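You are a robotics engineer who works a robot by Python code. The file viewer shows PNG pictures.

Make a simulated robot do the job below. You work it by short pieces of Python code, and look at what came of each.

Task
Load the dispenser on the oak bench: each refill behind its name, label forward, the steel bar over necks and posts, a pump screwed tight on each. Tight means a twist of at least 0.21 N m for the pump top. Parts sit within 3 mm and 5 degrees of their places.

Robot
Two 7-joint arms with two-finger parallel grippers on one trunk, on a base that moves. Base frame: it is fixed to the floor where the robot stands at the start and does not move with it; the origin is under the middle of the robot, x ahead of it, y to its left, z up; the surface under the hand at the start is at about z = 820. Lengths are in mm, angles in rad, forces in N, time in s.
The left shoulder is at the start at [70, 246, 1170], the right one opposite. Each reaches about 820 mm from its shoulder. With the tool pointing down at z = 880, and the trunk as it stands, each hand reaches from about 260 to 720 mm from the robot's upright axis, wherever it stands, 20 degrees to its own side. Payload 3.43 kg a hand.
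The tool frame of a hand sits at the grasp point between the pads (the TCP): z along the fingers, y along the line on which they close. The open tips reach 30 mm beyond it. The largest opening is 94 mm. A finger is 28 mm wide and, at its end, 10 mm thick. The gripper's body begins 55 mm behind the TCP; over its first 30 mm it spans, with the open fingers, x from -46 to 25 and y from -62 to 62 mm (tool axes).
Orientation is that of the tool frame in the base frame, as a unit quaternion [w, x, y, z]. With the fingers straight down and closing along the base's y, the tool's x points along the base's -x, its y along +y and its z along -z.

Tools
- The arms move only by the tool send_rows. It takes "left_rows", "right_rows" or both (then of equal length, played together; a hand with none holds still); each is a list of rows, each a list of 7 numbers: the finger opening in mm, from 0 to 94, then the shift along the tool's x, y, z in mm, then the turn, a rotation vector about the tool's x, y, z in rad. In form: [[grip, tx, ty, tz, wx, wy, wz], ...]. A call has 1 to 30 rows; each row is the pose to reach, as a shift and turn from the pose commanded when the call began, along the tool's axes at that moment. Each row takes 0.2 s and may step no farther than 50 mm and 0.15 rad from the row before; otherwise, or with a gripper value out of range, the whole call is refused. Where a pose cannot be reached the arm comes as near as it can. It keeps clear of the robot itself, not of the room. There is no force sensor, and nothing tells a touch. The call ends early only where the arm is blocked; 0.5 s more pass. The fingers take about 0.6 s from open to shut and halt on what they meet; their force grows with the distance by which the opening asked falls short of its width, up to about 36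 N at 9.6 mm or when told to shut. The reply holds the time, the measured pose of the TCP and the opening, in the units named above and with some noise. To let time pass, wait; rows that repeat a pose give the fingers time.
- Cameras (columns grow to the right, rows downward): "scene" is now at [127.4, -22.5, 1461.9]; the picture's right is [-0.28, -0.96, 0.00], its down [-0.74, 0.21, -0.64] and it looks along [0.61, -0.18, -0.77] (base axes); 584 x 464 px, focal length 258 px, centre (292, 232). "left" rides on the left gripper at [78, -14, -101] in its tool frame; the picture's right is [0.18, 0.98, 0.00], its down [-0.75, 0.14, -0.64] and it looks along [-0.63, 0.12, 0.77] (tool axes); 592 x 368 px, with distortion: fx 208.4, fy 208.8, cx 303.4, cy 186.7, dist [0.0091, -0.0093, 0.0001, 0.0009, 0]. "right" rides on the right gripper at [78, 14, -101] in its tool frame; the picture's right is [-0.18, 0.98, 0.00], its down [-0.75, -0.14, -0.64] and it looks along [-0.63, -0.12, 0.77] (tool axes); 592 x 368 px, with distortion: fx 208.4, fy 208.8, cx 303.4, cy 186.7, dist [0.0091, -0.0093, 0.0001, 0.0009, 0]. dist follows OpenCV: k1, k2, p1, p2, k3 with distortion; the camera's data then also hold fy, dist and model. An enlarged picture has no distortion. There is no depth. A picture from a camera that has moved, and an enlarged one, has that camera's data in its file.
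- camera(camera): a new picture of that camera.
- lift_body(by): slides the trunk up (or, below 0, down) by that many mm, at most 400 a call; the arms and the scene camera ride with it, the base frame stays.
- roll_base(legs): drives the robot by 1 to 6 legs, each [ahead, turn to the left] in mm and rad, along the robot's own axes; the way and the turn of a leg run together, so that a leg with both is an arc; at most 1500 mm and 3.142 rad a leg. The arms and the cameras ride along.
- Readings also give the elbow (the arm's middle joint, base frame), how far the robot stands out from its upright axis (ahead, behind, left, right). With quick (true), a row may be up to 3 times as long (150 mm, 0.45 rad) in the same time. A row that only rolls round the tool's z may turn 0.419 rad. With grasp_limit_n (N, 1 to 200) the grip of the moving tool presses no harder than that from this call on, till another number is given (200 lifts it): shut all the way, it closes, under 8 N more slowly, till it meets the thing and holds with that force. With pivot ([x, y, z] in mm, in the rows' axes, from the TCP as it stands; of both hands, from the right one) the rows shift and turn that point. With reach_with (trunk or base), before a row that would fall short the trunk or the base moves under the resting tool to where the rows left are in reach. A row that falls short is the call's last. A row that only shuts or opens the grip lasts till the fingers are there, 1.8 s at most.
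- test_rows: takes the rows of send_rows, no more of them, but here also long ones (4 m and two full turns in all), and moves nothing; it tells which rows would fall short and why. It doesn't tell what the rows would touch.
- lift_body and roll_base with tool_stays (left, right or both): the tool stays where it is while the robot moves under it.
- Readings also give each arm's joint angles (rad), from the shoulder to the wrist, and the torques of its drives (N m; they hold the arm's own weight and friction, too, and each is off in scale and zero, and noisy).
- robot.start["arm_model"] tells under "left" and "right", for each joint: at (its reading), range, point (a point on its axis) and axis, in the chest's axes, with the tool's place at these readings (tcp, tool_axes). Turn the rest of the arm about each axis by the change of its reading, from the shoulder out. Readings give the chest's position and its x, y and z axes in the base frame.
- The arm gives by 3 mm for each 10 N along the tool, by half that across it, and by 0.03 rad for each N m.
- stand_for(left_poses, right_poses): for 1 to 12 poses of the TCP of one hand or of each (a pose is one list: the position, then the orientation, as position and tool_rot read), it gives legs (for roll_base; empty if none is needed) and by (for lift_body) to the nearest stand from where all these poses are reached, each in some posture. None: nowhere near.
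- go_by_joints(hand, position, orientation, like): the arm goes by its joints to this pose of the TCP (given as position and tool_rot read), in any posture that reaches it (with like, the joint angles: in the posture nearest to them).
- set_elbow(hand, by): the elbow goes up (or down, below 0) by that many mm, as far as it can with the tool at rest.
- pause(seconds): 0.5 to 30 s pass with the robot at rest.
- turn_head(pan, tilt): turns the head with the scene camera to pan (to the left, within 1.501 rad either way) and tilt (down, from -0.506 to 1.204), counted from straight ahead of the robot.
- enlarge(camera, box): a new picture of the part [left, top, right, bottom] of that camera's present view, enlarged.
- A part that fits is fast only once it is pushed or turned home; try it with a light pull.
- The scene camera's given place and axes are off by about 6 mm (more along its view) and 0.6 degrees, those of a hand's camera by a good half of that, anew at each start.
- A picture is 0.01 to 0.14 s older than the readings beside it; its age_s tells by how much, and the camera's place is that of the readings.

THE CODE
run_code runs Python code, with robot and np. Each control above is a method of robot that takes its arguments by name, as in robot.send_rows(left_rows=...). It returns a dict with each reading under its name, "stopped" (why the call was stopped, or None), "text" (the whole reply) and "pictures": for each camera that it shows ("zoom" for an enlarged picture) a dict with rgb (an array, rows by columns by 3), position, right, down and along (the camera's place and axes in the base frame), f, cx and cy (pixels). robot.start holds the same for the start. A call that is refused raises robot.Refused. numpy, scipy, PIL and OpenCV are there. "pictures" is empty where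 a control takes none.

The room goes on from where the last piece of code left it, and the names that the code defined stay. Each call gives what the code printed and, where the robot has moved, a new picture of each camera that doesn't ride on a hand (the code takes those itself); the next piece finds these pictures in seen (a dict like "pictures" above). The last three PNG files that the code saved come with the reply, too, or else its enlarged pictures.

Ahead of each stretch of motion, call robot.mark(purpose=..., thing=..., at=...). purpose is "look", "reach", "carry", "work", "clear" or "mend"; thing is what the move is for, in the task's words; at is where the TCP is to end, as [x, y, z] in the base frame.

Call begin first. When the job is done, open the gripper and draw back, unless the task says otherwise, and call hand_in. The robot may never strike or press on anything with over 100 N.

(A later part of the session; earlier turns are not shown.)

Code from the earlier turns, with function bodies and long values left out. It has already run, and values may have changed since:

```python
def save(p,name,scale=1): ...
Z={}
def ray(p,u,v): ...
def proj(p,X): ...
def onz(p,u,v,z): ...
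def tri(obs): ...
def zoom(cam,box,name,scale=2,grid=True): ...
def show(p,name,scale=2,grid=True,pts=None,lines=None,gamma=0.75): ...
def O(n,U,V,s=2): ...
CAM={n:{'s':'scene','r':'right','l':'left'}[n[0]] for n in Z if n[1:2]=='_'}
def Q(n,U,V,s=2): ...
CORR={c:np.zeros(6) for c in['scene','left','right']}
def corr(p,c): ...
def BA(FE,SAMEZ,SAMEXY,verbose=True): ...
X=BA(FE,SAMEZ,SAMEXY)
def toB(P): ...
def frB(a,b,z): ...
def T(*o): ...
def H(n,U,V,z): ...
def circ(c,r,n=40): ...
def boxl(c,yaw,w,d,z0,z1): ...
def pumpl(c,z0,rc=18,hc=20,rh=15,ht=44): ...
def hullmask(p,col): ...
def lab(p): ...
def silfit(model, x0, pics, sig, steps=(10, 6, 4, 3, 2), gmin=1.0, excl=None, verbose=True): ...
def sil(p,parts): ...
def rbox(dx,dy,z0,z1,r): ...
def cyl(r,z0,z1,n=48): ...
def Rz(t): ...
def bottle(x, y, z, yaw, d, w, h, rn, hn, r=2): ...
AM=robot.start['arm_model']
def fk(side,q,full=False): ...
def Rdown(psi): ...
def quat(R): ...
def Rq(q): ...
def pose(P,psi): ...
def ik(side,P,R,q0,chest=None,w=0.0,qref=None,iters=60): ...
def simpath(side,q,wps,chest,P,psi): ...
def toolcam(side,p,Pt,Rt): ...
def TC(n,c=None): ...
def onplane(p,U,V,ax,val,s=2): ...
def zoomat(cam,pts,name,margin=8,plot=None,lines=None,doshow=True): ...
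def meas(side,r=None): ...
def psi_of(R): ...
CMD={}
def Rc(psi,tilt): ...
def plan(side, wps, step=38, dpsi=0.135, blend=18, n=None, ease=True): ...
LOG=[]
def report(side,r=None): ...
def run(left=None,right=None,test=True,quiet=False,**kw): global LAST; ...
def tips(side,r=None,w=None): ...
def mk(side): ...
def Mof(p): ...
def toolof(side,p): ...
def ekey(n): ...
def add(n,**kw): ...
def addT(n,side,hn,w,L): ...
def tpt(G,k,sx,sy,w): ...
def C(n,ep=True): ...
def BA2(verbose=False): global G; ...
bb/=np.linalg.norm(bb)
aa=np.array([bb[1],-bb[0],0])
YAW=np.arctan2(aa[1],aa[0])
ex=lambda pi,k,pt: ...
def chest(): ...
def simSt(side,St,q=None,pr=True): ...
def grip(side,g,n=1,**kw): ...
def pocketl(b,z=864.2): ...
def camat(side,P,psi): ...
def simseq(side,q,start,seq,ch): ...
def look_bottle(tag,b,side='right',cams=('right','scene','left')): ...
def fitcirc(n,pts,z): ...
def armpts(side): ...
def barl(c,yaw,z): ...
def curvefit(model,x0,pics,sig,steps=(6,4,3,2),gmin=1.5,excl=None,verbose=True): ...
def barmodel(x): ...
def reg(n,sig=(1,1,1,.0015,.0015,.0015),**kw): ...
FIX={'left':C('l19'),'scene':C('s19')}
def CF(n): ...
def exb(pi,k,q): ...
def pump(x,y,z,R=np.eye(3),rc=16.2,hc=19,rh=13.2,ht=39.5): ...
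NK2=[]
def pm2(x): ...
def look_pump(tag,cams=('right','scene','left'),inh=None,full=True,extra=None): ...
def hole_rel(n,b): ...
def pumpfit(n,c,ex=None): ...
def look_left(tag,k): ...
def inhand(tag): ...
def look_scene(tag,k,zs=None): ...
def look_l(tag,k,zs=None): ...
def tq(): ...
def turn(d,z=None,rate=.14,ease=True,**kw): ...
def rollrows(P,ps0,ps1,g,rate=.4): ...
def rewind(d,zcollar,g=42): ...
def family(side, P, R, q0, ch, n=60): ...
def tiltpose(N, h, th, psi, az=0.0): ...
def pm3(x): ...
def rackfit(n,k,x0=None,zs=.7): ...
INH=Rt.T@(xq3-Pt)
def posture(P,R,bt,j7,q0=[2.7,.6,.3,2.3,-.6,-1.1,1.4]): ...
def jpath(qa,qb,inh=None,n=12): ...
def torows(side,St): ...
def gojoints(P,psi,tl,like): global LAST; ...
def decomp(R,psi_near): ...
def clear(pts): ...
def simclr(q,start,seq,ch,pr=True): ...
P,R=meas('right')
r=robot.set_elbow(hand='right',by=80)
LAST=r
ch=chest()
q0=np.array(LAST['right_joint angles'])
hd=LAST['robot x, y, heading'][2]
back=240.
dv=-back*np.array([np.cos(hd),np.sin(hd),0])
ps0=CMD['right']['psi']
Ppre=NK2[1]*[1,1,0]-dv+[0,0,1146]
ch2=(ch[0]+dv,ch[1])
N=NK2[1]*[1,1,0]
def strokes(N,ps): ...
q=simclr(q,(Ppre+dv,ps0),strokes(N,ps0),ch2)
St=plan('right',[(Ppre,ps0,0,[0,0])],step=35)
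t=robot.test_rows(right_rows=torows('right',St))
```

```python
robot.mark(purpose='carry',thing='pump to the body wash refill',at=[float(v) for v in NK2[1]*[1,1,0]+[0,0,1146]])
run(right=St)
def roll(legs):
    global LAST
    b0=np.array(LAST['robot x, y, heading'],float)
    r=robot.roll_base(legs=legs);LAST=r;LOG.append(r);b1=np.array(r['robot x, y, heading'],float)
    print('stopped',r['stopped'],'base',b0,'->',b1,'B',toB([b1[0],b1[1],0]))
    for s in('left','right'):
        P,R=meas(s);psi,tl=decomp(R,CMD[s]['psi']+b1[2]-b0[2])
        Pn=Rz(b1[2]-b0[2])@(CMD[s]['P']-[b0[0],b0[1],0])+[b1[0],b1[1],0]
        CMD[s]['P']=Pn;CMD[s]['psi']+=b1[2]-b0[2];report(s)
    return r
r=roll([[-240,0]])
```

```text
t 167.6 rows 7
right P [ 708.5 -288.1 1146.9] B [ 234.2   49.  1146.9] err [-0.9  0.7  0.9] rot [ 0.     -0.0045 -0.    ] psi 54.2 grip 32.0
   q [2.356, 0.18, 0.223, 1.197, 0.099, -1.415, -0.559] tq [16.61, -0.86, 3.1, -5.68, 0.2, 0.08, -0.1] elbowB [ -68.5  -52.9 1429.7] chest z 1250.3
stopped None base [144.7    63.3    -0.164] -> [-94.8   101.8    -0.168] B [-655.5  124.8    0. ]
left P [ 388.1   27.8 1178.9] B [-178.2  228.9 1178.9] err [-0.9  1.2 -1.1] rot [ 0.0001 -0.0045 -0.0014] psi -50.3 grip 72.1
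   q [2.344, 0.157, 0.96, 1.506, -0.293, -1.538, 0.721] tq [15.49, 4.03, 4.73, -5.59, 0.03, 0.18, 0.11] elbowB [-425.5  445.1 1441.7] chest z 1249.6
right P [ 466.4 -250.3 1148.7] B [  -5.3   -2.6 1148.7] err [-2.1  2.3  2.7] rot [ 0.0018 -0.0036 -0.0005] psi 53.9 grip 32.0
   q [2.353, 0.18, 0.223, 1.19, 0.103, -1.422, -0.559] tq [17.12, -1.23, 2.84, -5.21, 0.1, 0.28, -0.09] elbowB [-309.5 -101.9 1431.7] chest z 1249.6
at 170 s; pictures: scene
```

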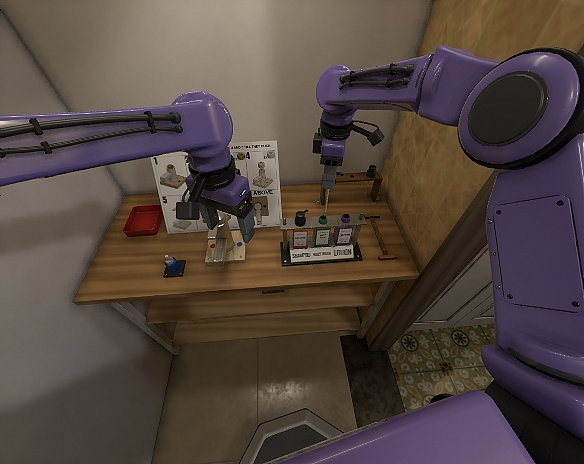

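```python
feat=np.array([X[k] for k in('tipL','tipR','screwL','screwR')])
P,R=meas('right');c=P+R@INH
zoomat('scene',np.r_[feat,[c]],'sA1',margin=6,doshow=False);p=C('sA1');show(p,'sA1',pts=feat,lines=[circ(k,9.35) for k in NK2]+sil(p,pump(*c)))
zoomat('right',np.r_[feat[:2],circ(NK2[1],25)],'rA1',margin=10,doshow=False);p=C('rA1');show(p,'rA1',pts=feat,lines=[circ(k,9.35) for k in NK2]+sil(p,pump(*c)))
r=robot.camera(camera='left');show(r['pictures']['left'],'now_left',grid=False,pts=np.array(NK2))
```

```text
at 170 s; pictures: sA1.png, rA1.png, now_left.png
```

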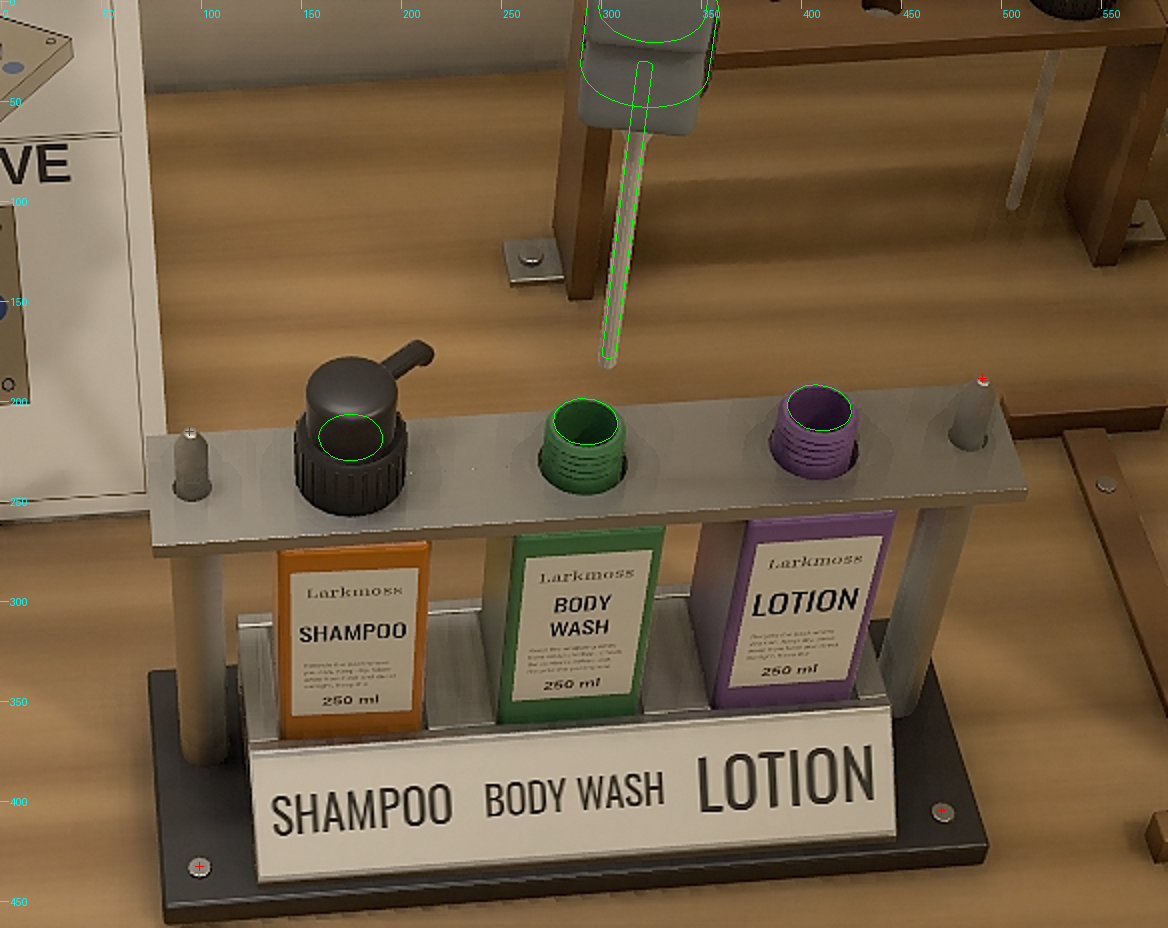

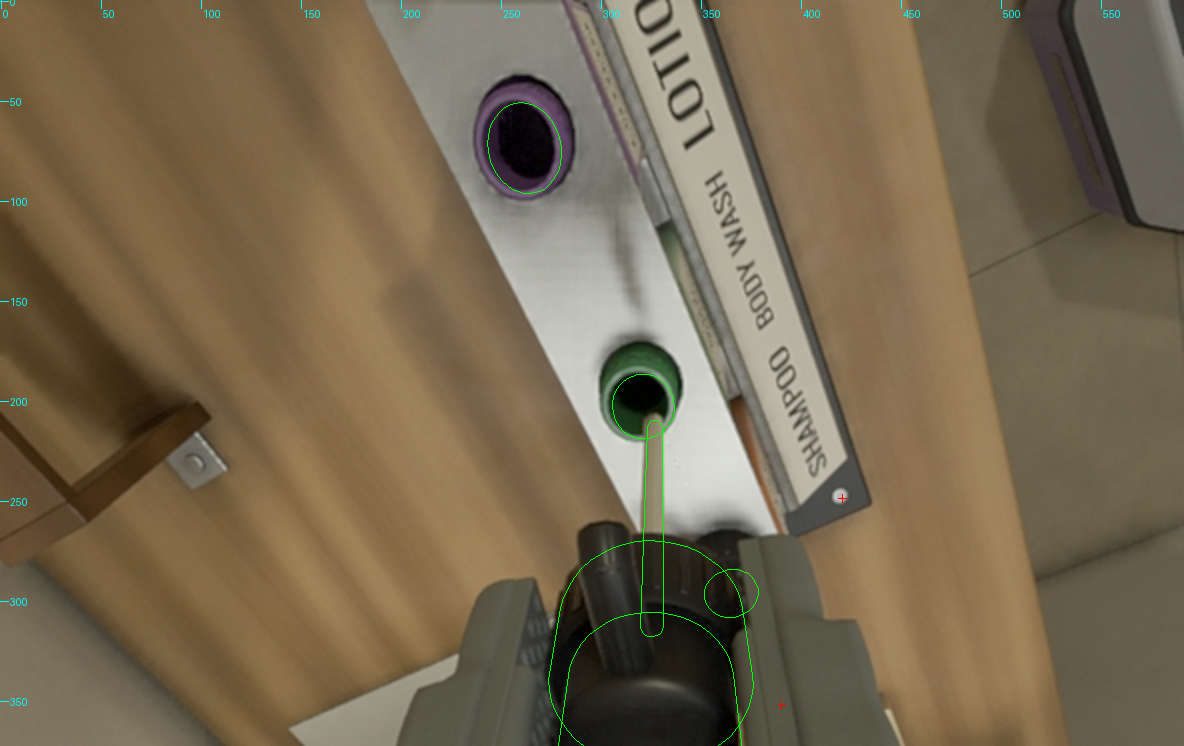

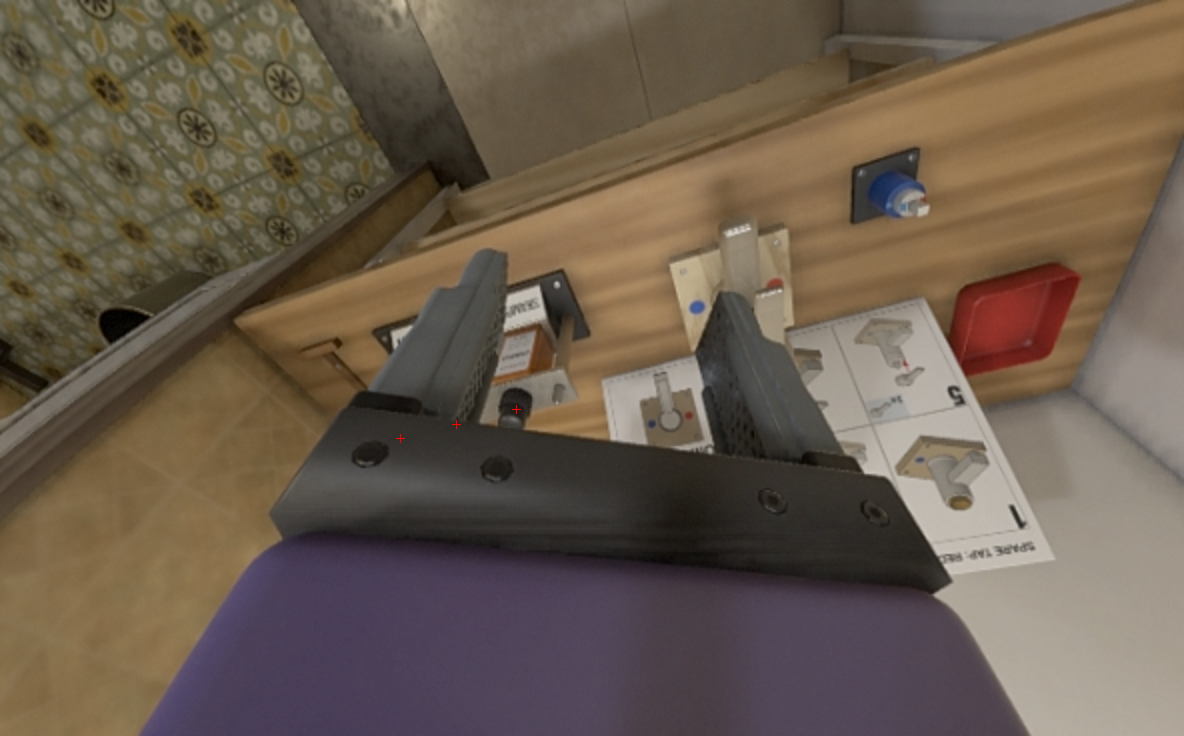

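```python
reg('sA1',tipL=(190,433),tipR=(984,381),screwL=(199,867),screwR=(943,812))
p=C('sA1');FIX['scene']={k:p[k] for k in('position','right','down','along')}
inhand('A2')
print('tip',T(('sA1',608,364),('rA1',654,418)))
print('neck',T(('sA1',585,422),('rA1',642,402)), toB(NK2[1]))
P,R=meas('right');print('tool',toB(P),'axis at tip',toB(P+R@(INH+[0,0,103])))
print(H('rA1',642,402,977.7),H('sA1',585,422,977.7))
```

```text
sA1 [-0.  -0.3  0.4] [ 0.  -0.2 -0.7] res [ 0.2 -0.1 -0.3 -0.3  0.2  0.2 -0.1  0.2]
in hand [ 0.6  0.  34. ] tool z 1146.9
tip (array([ 466.4, -251. , 1007. ]), array([  -5.1,   -3.2, 1007. ]), [0.7, 0.7])
neck (array([ 472.8, -250.2,  977.1]), array([  0.6,  -0.2, 977.1]), [0.9, 0.9]) [  0.2   0.3 977.8]
tool [  -5.3   -2.6 1148.7] axis at tip [  -5.    -2.5 1011.5]
(array([ 471.8, -250.9,  977.7]), array([ -0. ,  -1.2, 977.7])) (array([ 473.2, -249.5,  977.7]), array([  0.7,   0.7, 977.7]))
at 170 s; pictures: rA2.png
```

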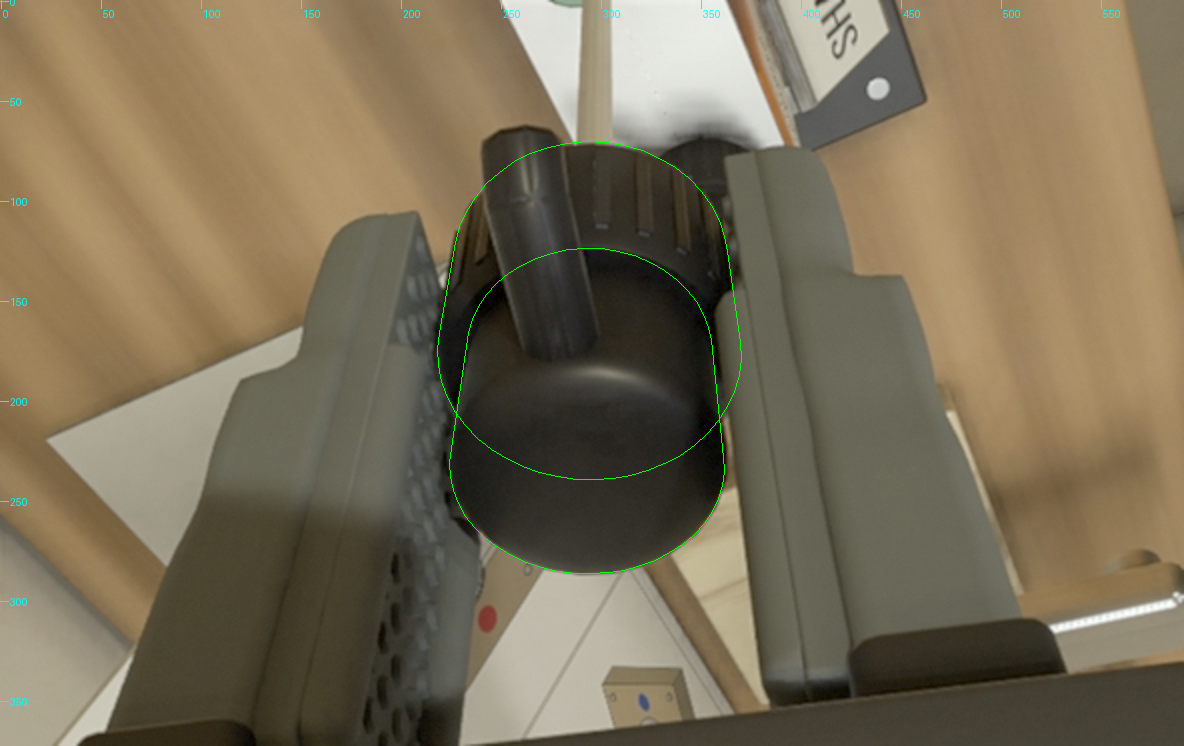

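```python
INH=np.array([0.5,0,34.1])
c=CMD['right'];print(toB(c['P']))
Pc=c['P']+5.4*aa+3.1*bb
robot.mark(purpose='carry',thing='pump onto the body wash neck',at=[float(v) for v in NK2[1]*[1,1,0]+[0,0,1015]])
St=plan('right',[(Pc*[1,1,0]+[0,0,1128],None,0),(Pc*[1,1,0]+[0,0,1015.5],None,0)],step=24,blend=6)
print(np.array([toB(s[:3]) for s in St]))
run(right=St)
look_scene('A3',1,zs=[981,977.7,961.1]);hole_rel_n='rA3'
zoomat('right',circ(frB(0,0,961.1),24),'rA3',margin=10,doshow=False);hole_rel('rA3',0)
```

```text
[  -2.6   -4.  1146. ]
[[  -0.5   -2.8 1139.1]
 [   2.5   -1.1 1125.1]
 [   2.8   -0.9 1103.2]
 [   2.8   -0.9 1081.3]
 [   2.8   -0.9 1059.3]
 [   2.8   -0.9 1037.4]
 [   2.8   -0.9 1022.8]
 [   2.8   -0.9 1015.5]]
t 172.0 rows 8
right P [ 473.4 -249.3 1015.8] B [   0.8    0.9 1015.8] err [-1.2  2.3  0.3] rot [ 0.0027 -0.0009 -0.0005] psi 53.9 grip 32.0
   q [2.117, 0.161, 0.201, 1.189, -0.003, -1.127, -0.654] tq [17.56, -0.67, 2.71, -4.99, 0.14, 0.21, -0.12] elbowB [-274.   -91.1 1374.6] chest z 1249.2
n 26 med 0.24
pump - hole (a,b) [0.5 0.1]
at 172 s; pictures: scene, sA3.png, rA3.png
```

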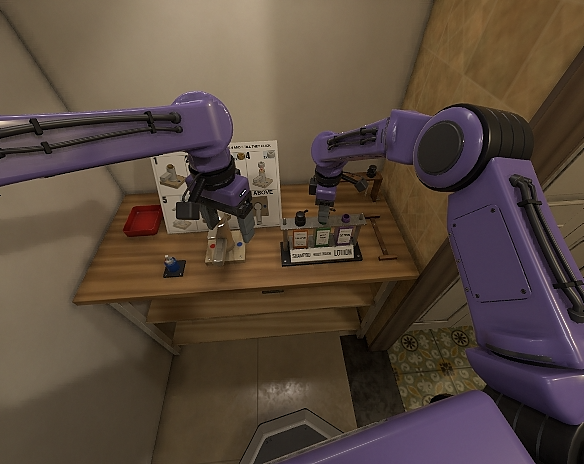

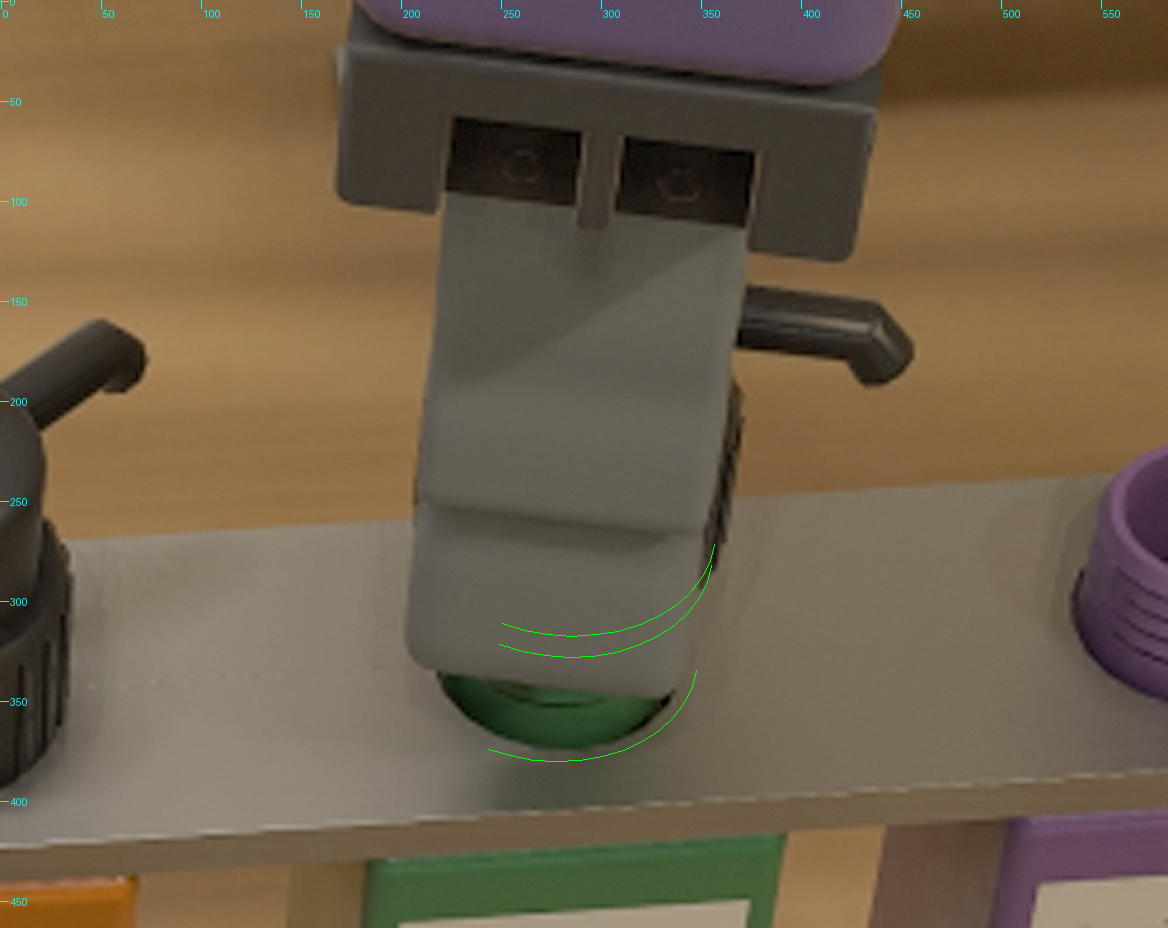

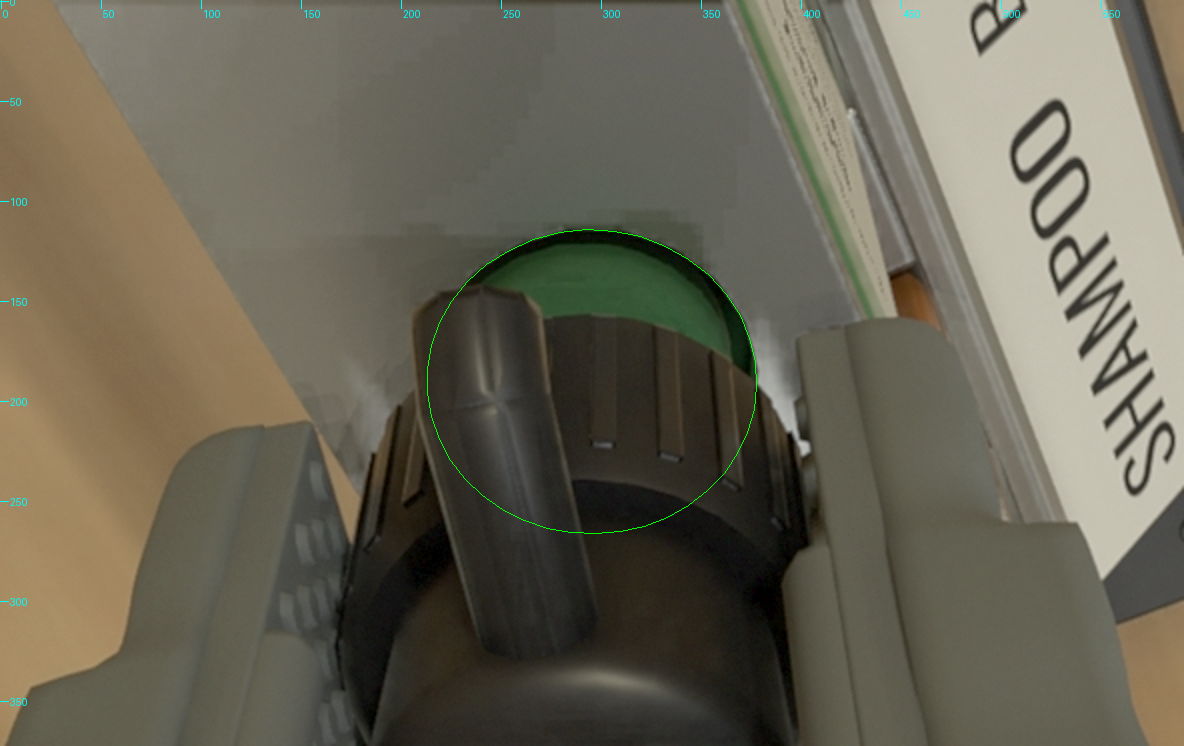

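```python
p=C('rA3');Pt,Rt=toolof('right',Z['rA3'])
def ontoolx(p,Pt,Rt,U,V,x):
    d=np.array(p['along'])+np.array(p['right'])*((U/2-.5-p['cx'])/p['f'])+np.array(p['down'])*((V/2-.5-p['cy'])/p['f'])
    o=Rt.T@(np.array(p['position'])-Pt);d=Rt.T@d;return (o+d*(x-o[0])/d[0]).round(1)
for U,V in[(797,335),(850,325),(935,335),(1000,520),(1077,524),(1148,744),(783,590),(310,422),(190,445),(120,655),(30,688)]: print((U,V),ontoolx(p,Pt,Rt,U,V,14),ontoolx(p,Pt,Rt,U,V,12))
r=robot.camera(camera='right');p=corr(r['pictures']['right'],CORR['right']);Z['rf']=r['pictures']['right'];CAM['rf']='right'
zoom('right',[215,110,400,240],'rf');p=C('rf');Pt,Rt=toolof('right',Z['rf'])
print('nozzle1',H('sA1',430,352,996))
```

```text
(797, 335) [14.  17.1 29.7] [12.  17.2 33.8]
(850, 325) [14.  20.7 29.8] [12.  20.9 34. ]
(935, 335) [14.  26.  26.2] [12.  26.3 30.3]
(1000, 520) [14.  26.7  2.2] [12.  27.   5.5]
(1077, 524) [14.  30.7  0.5] [12.  31.2  3.8]
(1148, 744) [ 14.   30.5 -20.1] [ 12.   31.  -17.5]
(783, 590) [14.  14.1 -1.5] [12.  14.1  1.7]
(310, 422) [ 14.  -16.7  29.1] [ 12.  -17.7  33.3]
(190, 445) [ 14.  -25.2  28.7] [ 12.  -26.6  32.9]
(120, 655) [ 14.  -25.4   2.7] [ 12.  -26.7   6. ]
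(30, 688) [ 14.  -30.6   0.6] [ 12.  -32.    3.9]
nozzle1 (array([ 503.3, -213. ,  996. ]), array([ 15.7,  45.5, 996. ]))
at 172 s; pictures: rf.png
```

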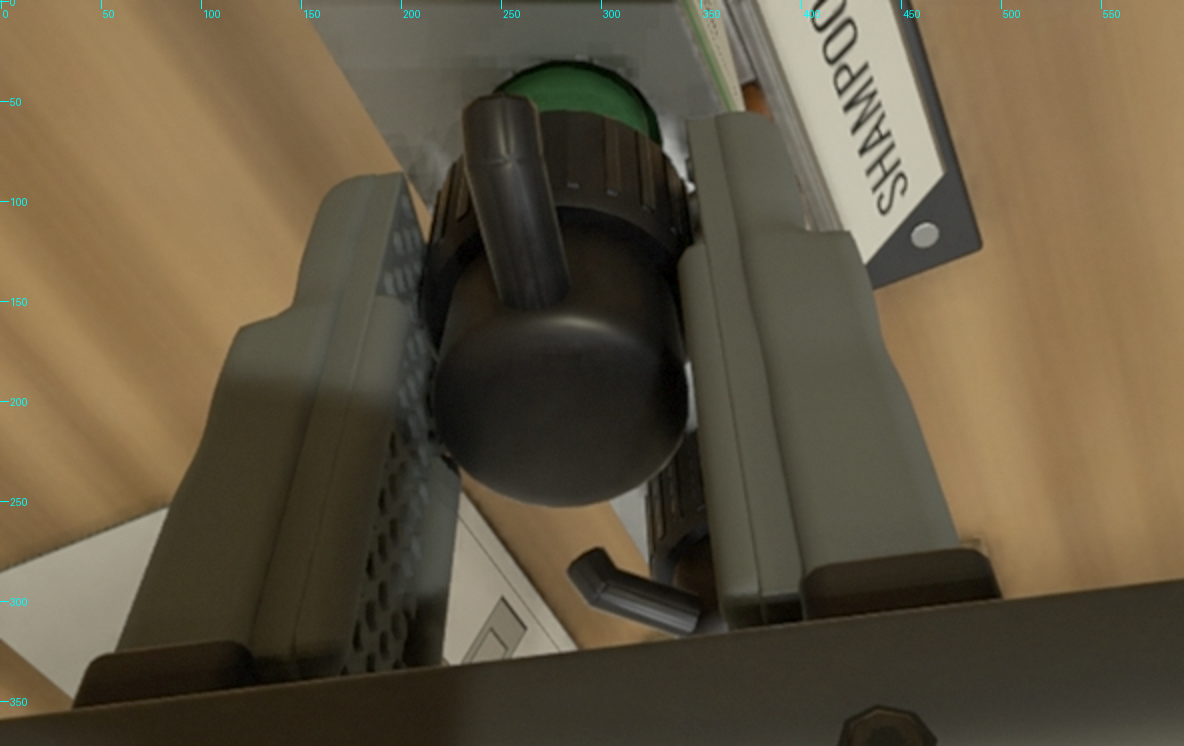

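```python
c=CMD['right'];Pc=c['P']-0.1*aa
robot.mark(purpose='carry',thing='pump onto the body wash neck',at=[float(v) for v in NK2[1]*[1,1,0]+[0,0,1004]])
St=plan('right',[(Pc*[1,1,0]+[0,0,1003.0],None,0)],step=6)
run(right=St);tq()
def zavg(n=4):
    out=[]
    for i in range(n):
        r=robot.camera(camera='right');out.append(np.r_[toB(r['right_position']),r['right_joint torques'][0],r['right_joint torques'][6]])
    out=np.array(out);print('avg B,tq1,tq7',out.mean(0).round(2),'sd',out.std(0).round(2));return out.mean(0)
zavg();inhand('A4');look_scene('A4',1,zs=[977.7,971,961.1])
```

```text
t 173.8 rows 5
right P [ 474.2 -249.6 1004.9] B [   1.7    0.9 1004.9] err [-0.3  2.   1.9] rot [ 0.0018 -0.0036 -0.0005] psi 53.9 grip 32.0
   q [2.091, 0.159, 0.201, 1.18, -0.01, -1.105, -0.663] tq [16.64, -0.83, 2.38, -3.77, 0.11, 0.27, -0.01] elbowB [-274.3  -87.8 1366.9] chest z 1249.2
psi 53.9 z 1004.9 (cmd 1003.0) lag -0.0005 tq7 -0.01 j7 -0.66 j6 -1.10 grip 32.0 tq1 16.6 B [1.7 0.9] elbow [-274.3  -87.8 1366.9]
Traceback (most recent call last):
  File "code96", line 10, in <module>
    zavg();inhand('A4');look_scene('A4',1,zs=[977.7,971,961.1])
    ~~~~^^
  File "code96", line 8, in zavg
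    r=robot.camera(camera='right');out.append(np.r_[toB(r['right_position']),r['right_joint torques'][0],r['right_joint torques'][6]])
                                                        ~^^^^^^^^^^^^^^^^^^
KeyError: 'right_position'
at 174 s; pictures: scene
```

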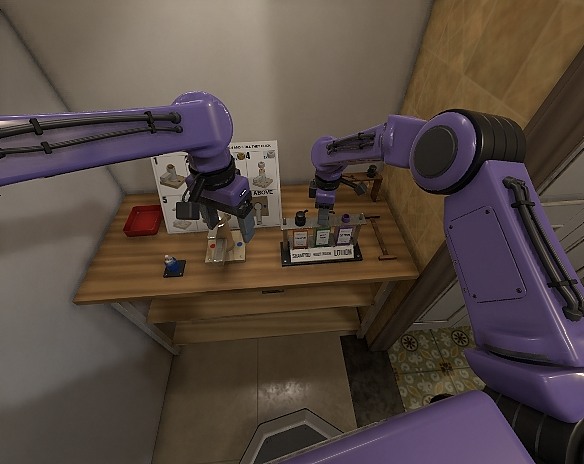

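```python
inhand('A4');look_scene('A4',1,zs=[977.7,971,961.1])
zoomat('right',circ(frB(0,0,961.1),24),'rA5',margin=10,doshow=False);hole_rel('rA5',0)
```

```text
in hand [ 2.   0.2 32.2] tool z 1004.0
n 27 med 0.49
pump - hole (a,b) [0.2 0.2]
at 174 s; pictures: rA4.png, sA4.png, rA5.png
```

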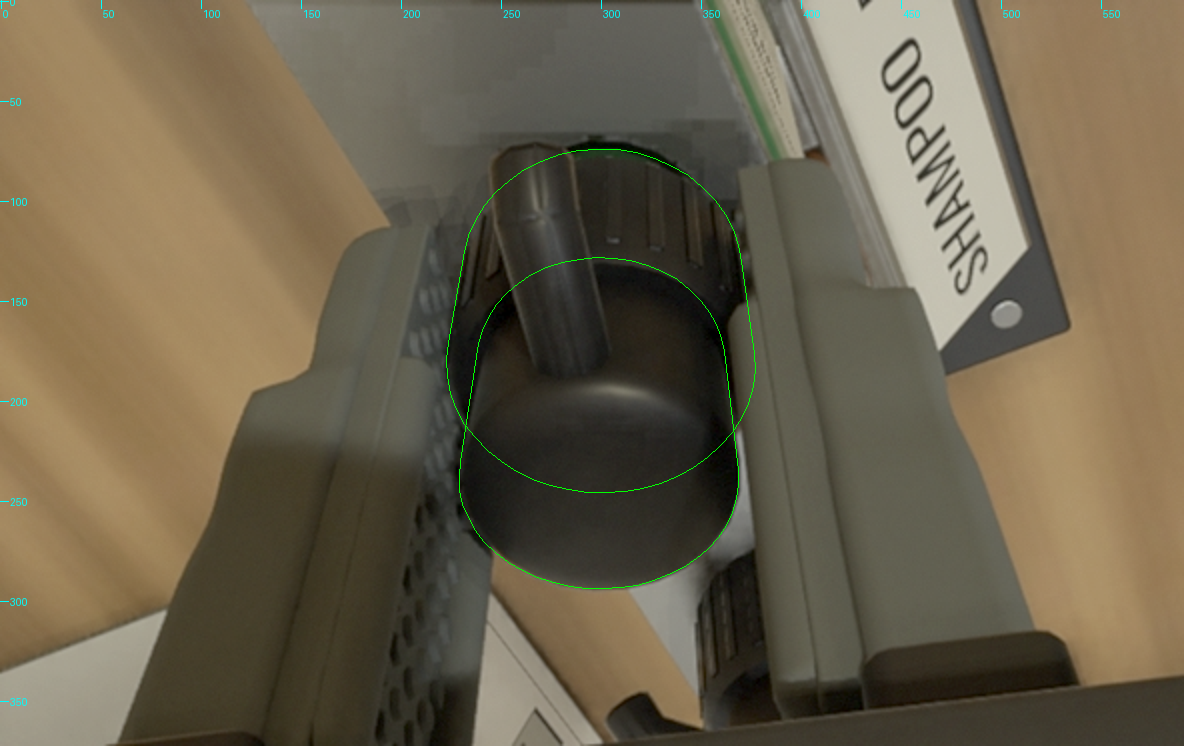

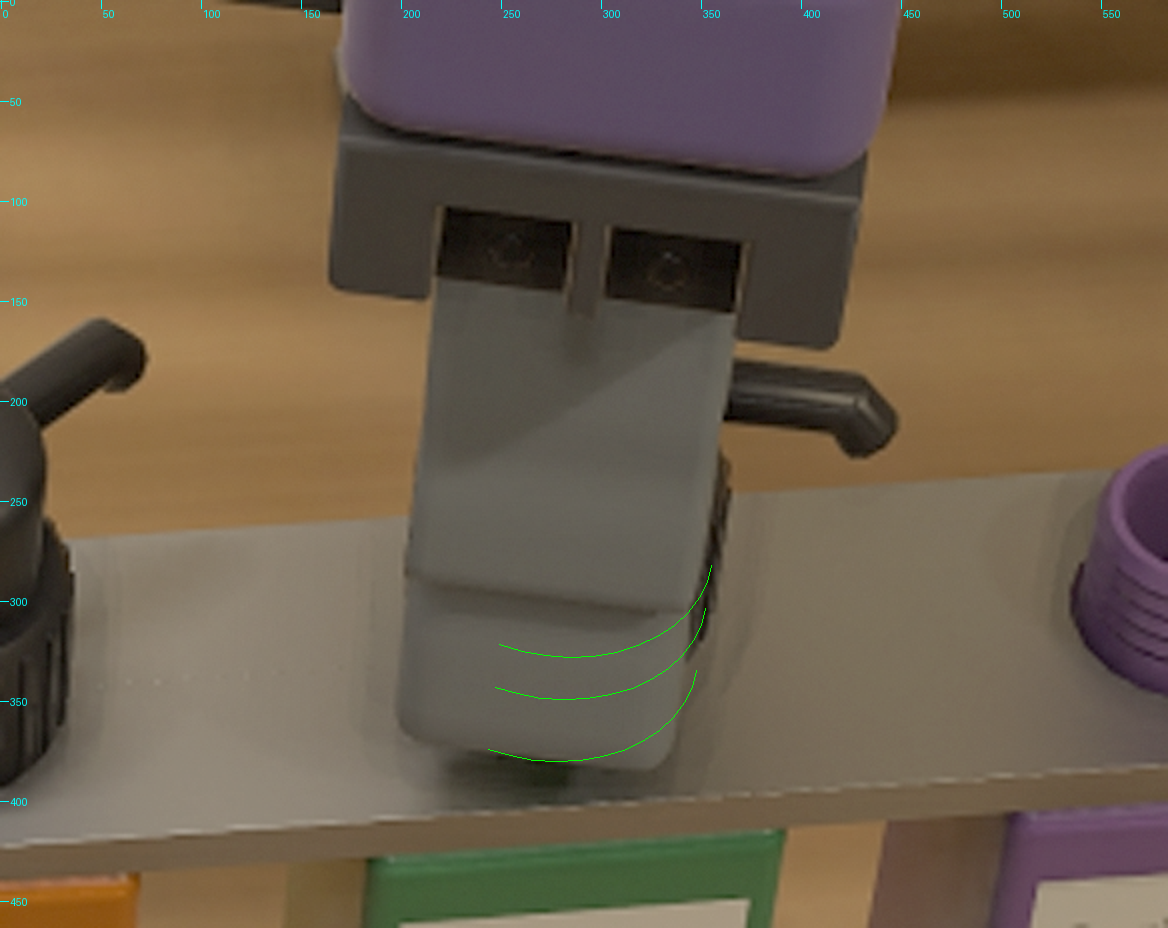

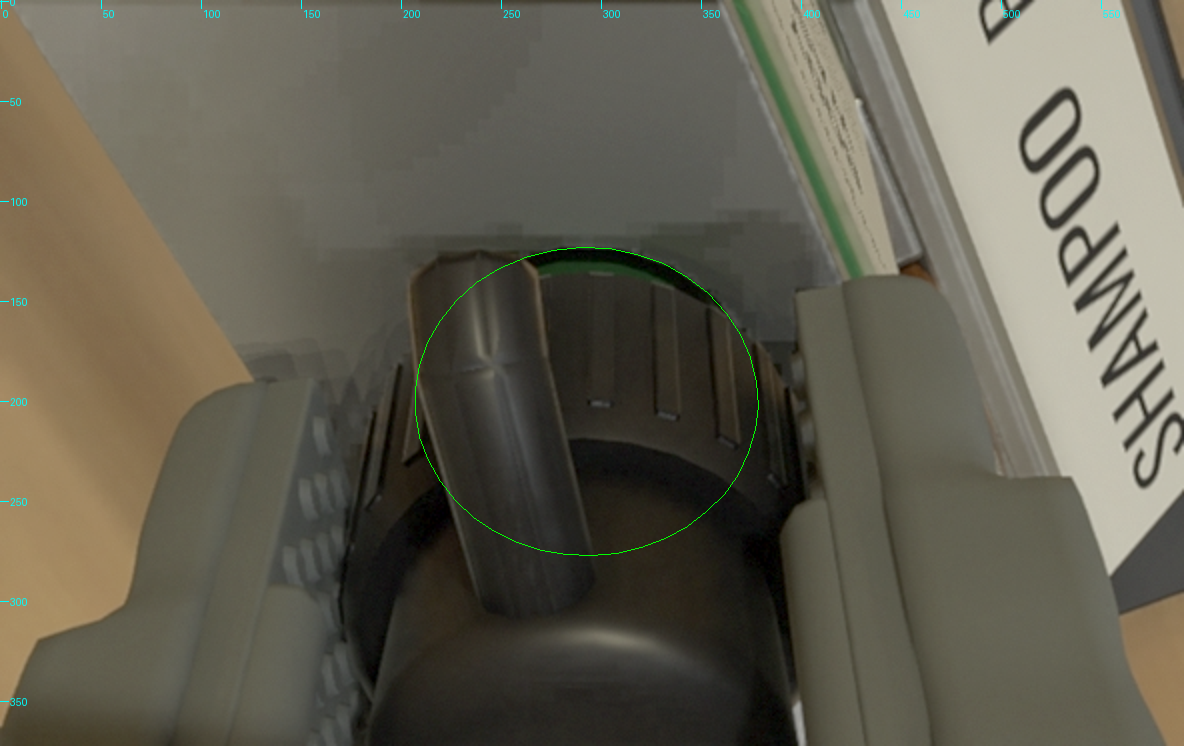

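```python
print(AM['right']['range'][6])
robot.mark(purpose='work',thing='screw the pump onto the body wash',at=[float(v) for v in NK2[1]*[1,1,0]+[0,0,1002]])
TOT=0
turn(3.75,z=1001.2);TOT+=3.75
inhand('A6');look_scene('A6',1,zs=[971,969,961.1])
```

```text
[-3.00197, 3.00197]
psi -160.9 z 1003.6 (cmd 1001.2) lag 0.0008 tq7 0.04 j7 2.67 j6 -1.16 grip 32.0 tq1 16.9 B [0.9 0.9] elbow [-291.6   13.1 1354.7]
in hand [ 1.7  0.  32.3] tool z 1002.2
at 180 s; pictures: scene, rA6.png, sA6.png
```

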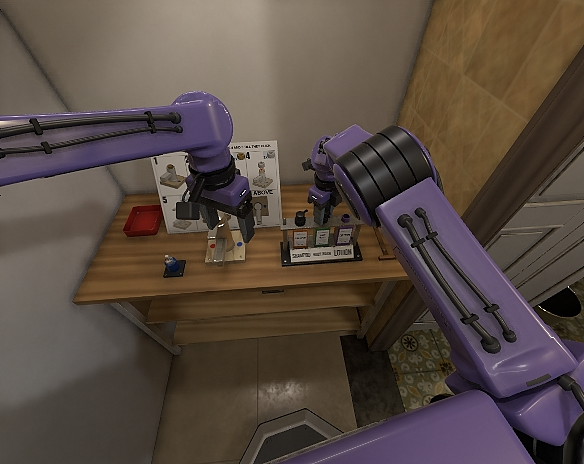

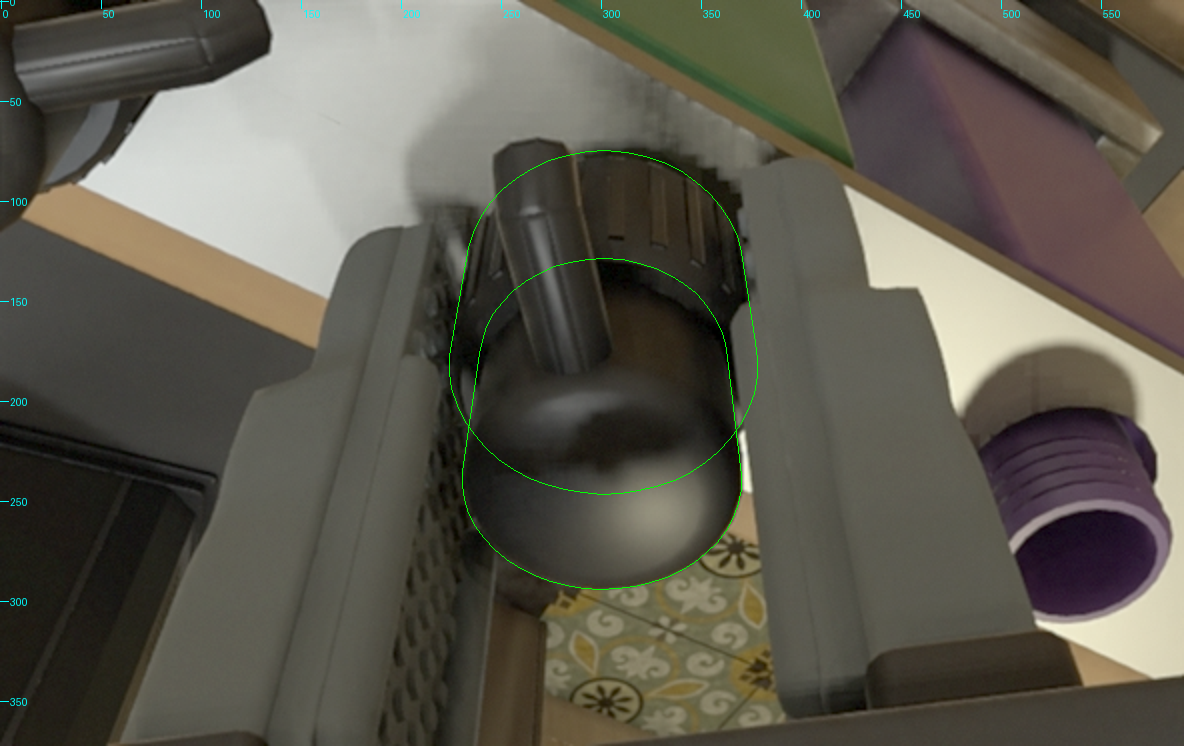

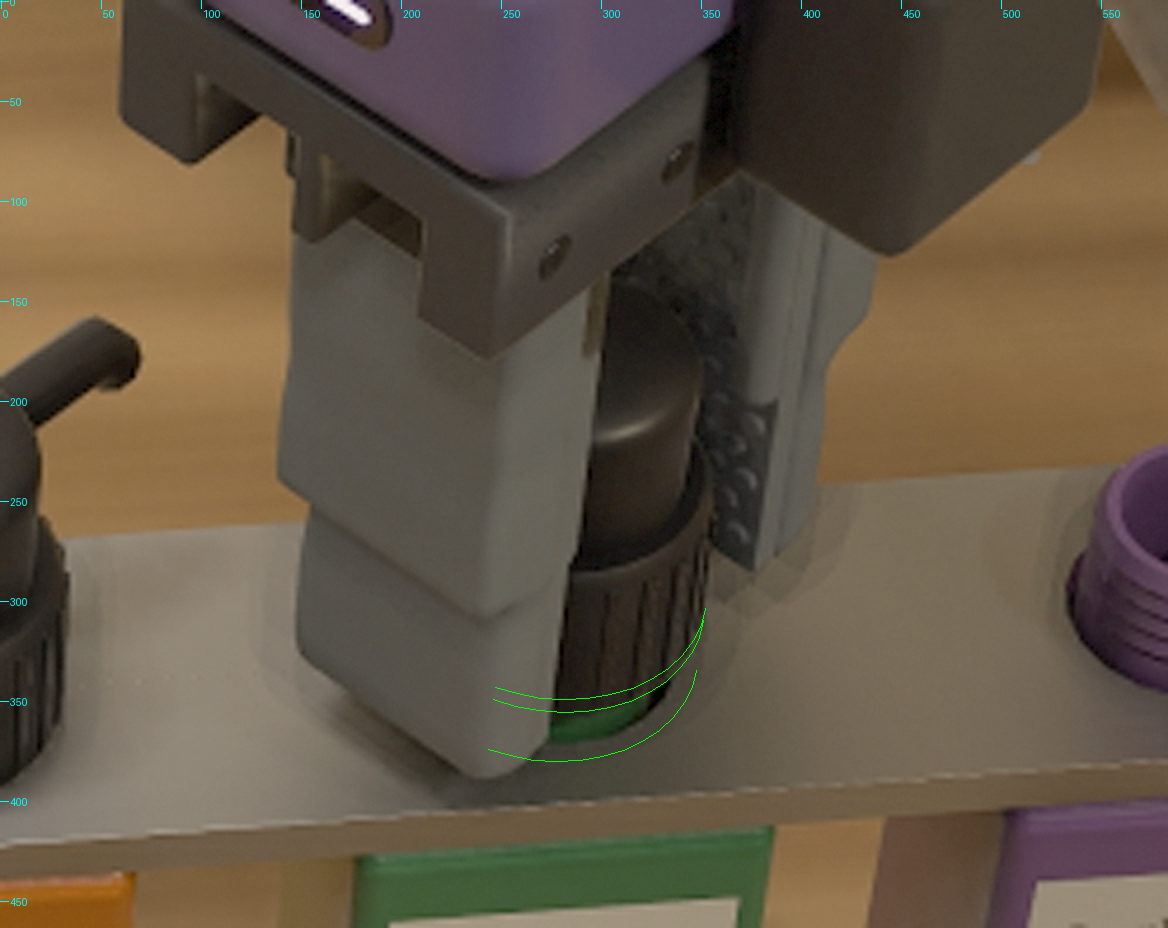

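```python
def regrasp(d,zc,g=42):
    c=CMD['right'];S=rewind(d,zc,g);s0=np.r_[c['P'],c['psi'],g,0,0];s1=S[-1].copy();s1[4]=0
    return np.r_[[s0],S,[s1]]
St=regrasp(2*np.pi,969.3);print(len(St));simSt('right',St)
robot.mark(purpose='work',thing='take the body wash pump anew for the next turn',at=[float(v) for v in NK2[1]*[1,1,0]+[0,0,1002.8]])
run(right=St,grasp_limit_n=26);inhand('A7')
```

```text
25
q end [ 1.73  0.59  1.12  1.17 -0.85 -1.54 -2.69] maxerr 0.0 elbow b range -188.2 -0.4 end [-262.8 -188.2 1277.5] j1max 2.18
t 186.3 rows 25
right P [ 473.3 -249.5 1002.7] B [   0.8    0.7 1002.7] err [-1.2  2.1 -0.1] rot [ 0.0059  0.001  -0.0074] psi -161.4 grip 32.0
   q [1.892, 0.496, 0.799, 1.173, -0.641, -1.367, -2.805] tq [18.24, -0.75, 7.97, -2.34, 0.18, 0.34, 0.0] elbowB [-263.  -167.7 1312.6] chest z 1250.7
in hand [ 0.8  0.1 33.1] tool z 1004.6
at 186 s; pictures: scene, rA7.png
```

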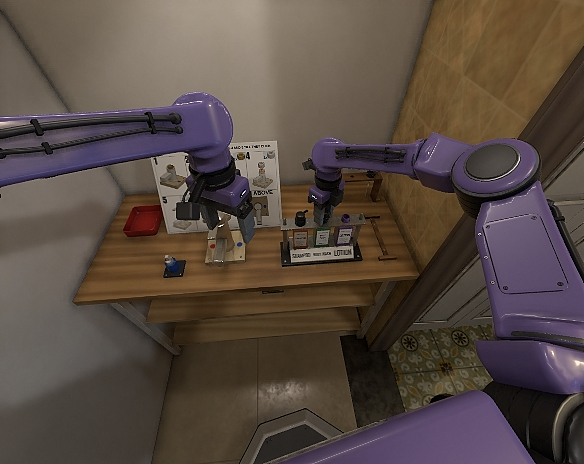

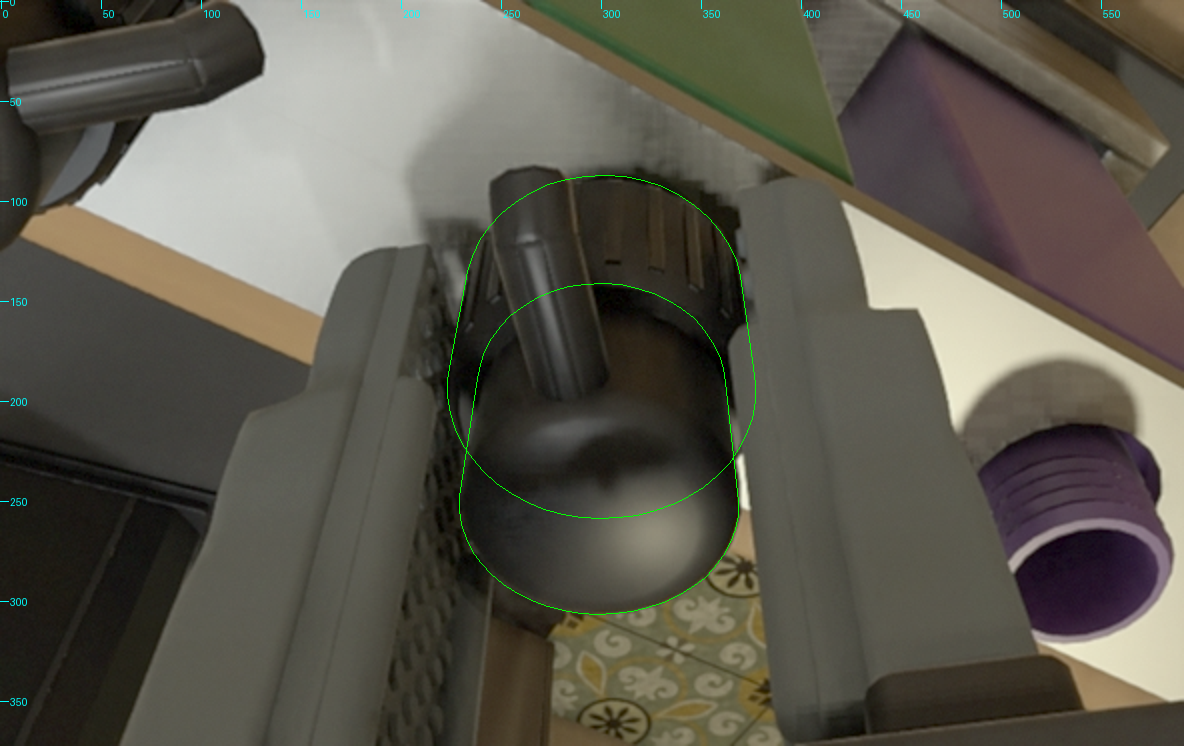

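```python
def stroke(d,z,rate=.235):
    c=CMD['right'];P=c['P'].copy();P[2]=z
    St=plan('right',[(P,c['psi']-d,0)],dpsi=rate)
    run(right=St,quiet=True,test=False,quick=True);return tq()
robot.mark(purpose='work',thing='screw the pump onto the body wash',at=[float(v) for v in NK2[1]*[1,1,0]+[0,0,999]])
stroke(2*np.pi,998.9);TOT+=2*np.pi
inhand('A8');look_scene('A8',1,zs=[969,966,961.1])
```

```text
psi -160.9 z 999.9 (cmd 998.9) lag -0.0012 tq7 0.02 j7 2.68 j6 -1.14 grip 32.0 tq1 16.6 B [0.7 0.2] elbow [-292.2    6.8 1358.7]
in hand [ 0.7  0.1 33.3] tool z 1000.4
at 193 s; pictures: scene, rA8.png, sA8.png
```

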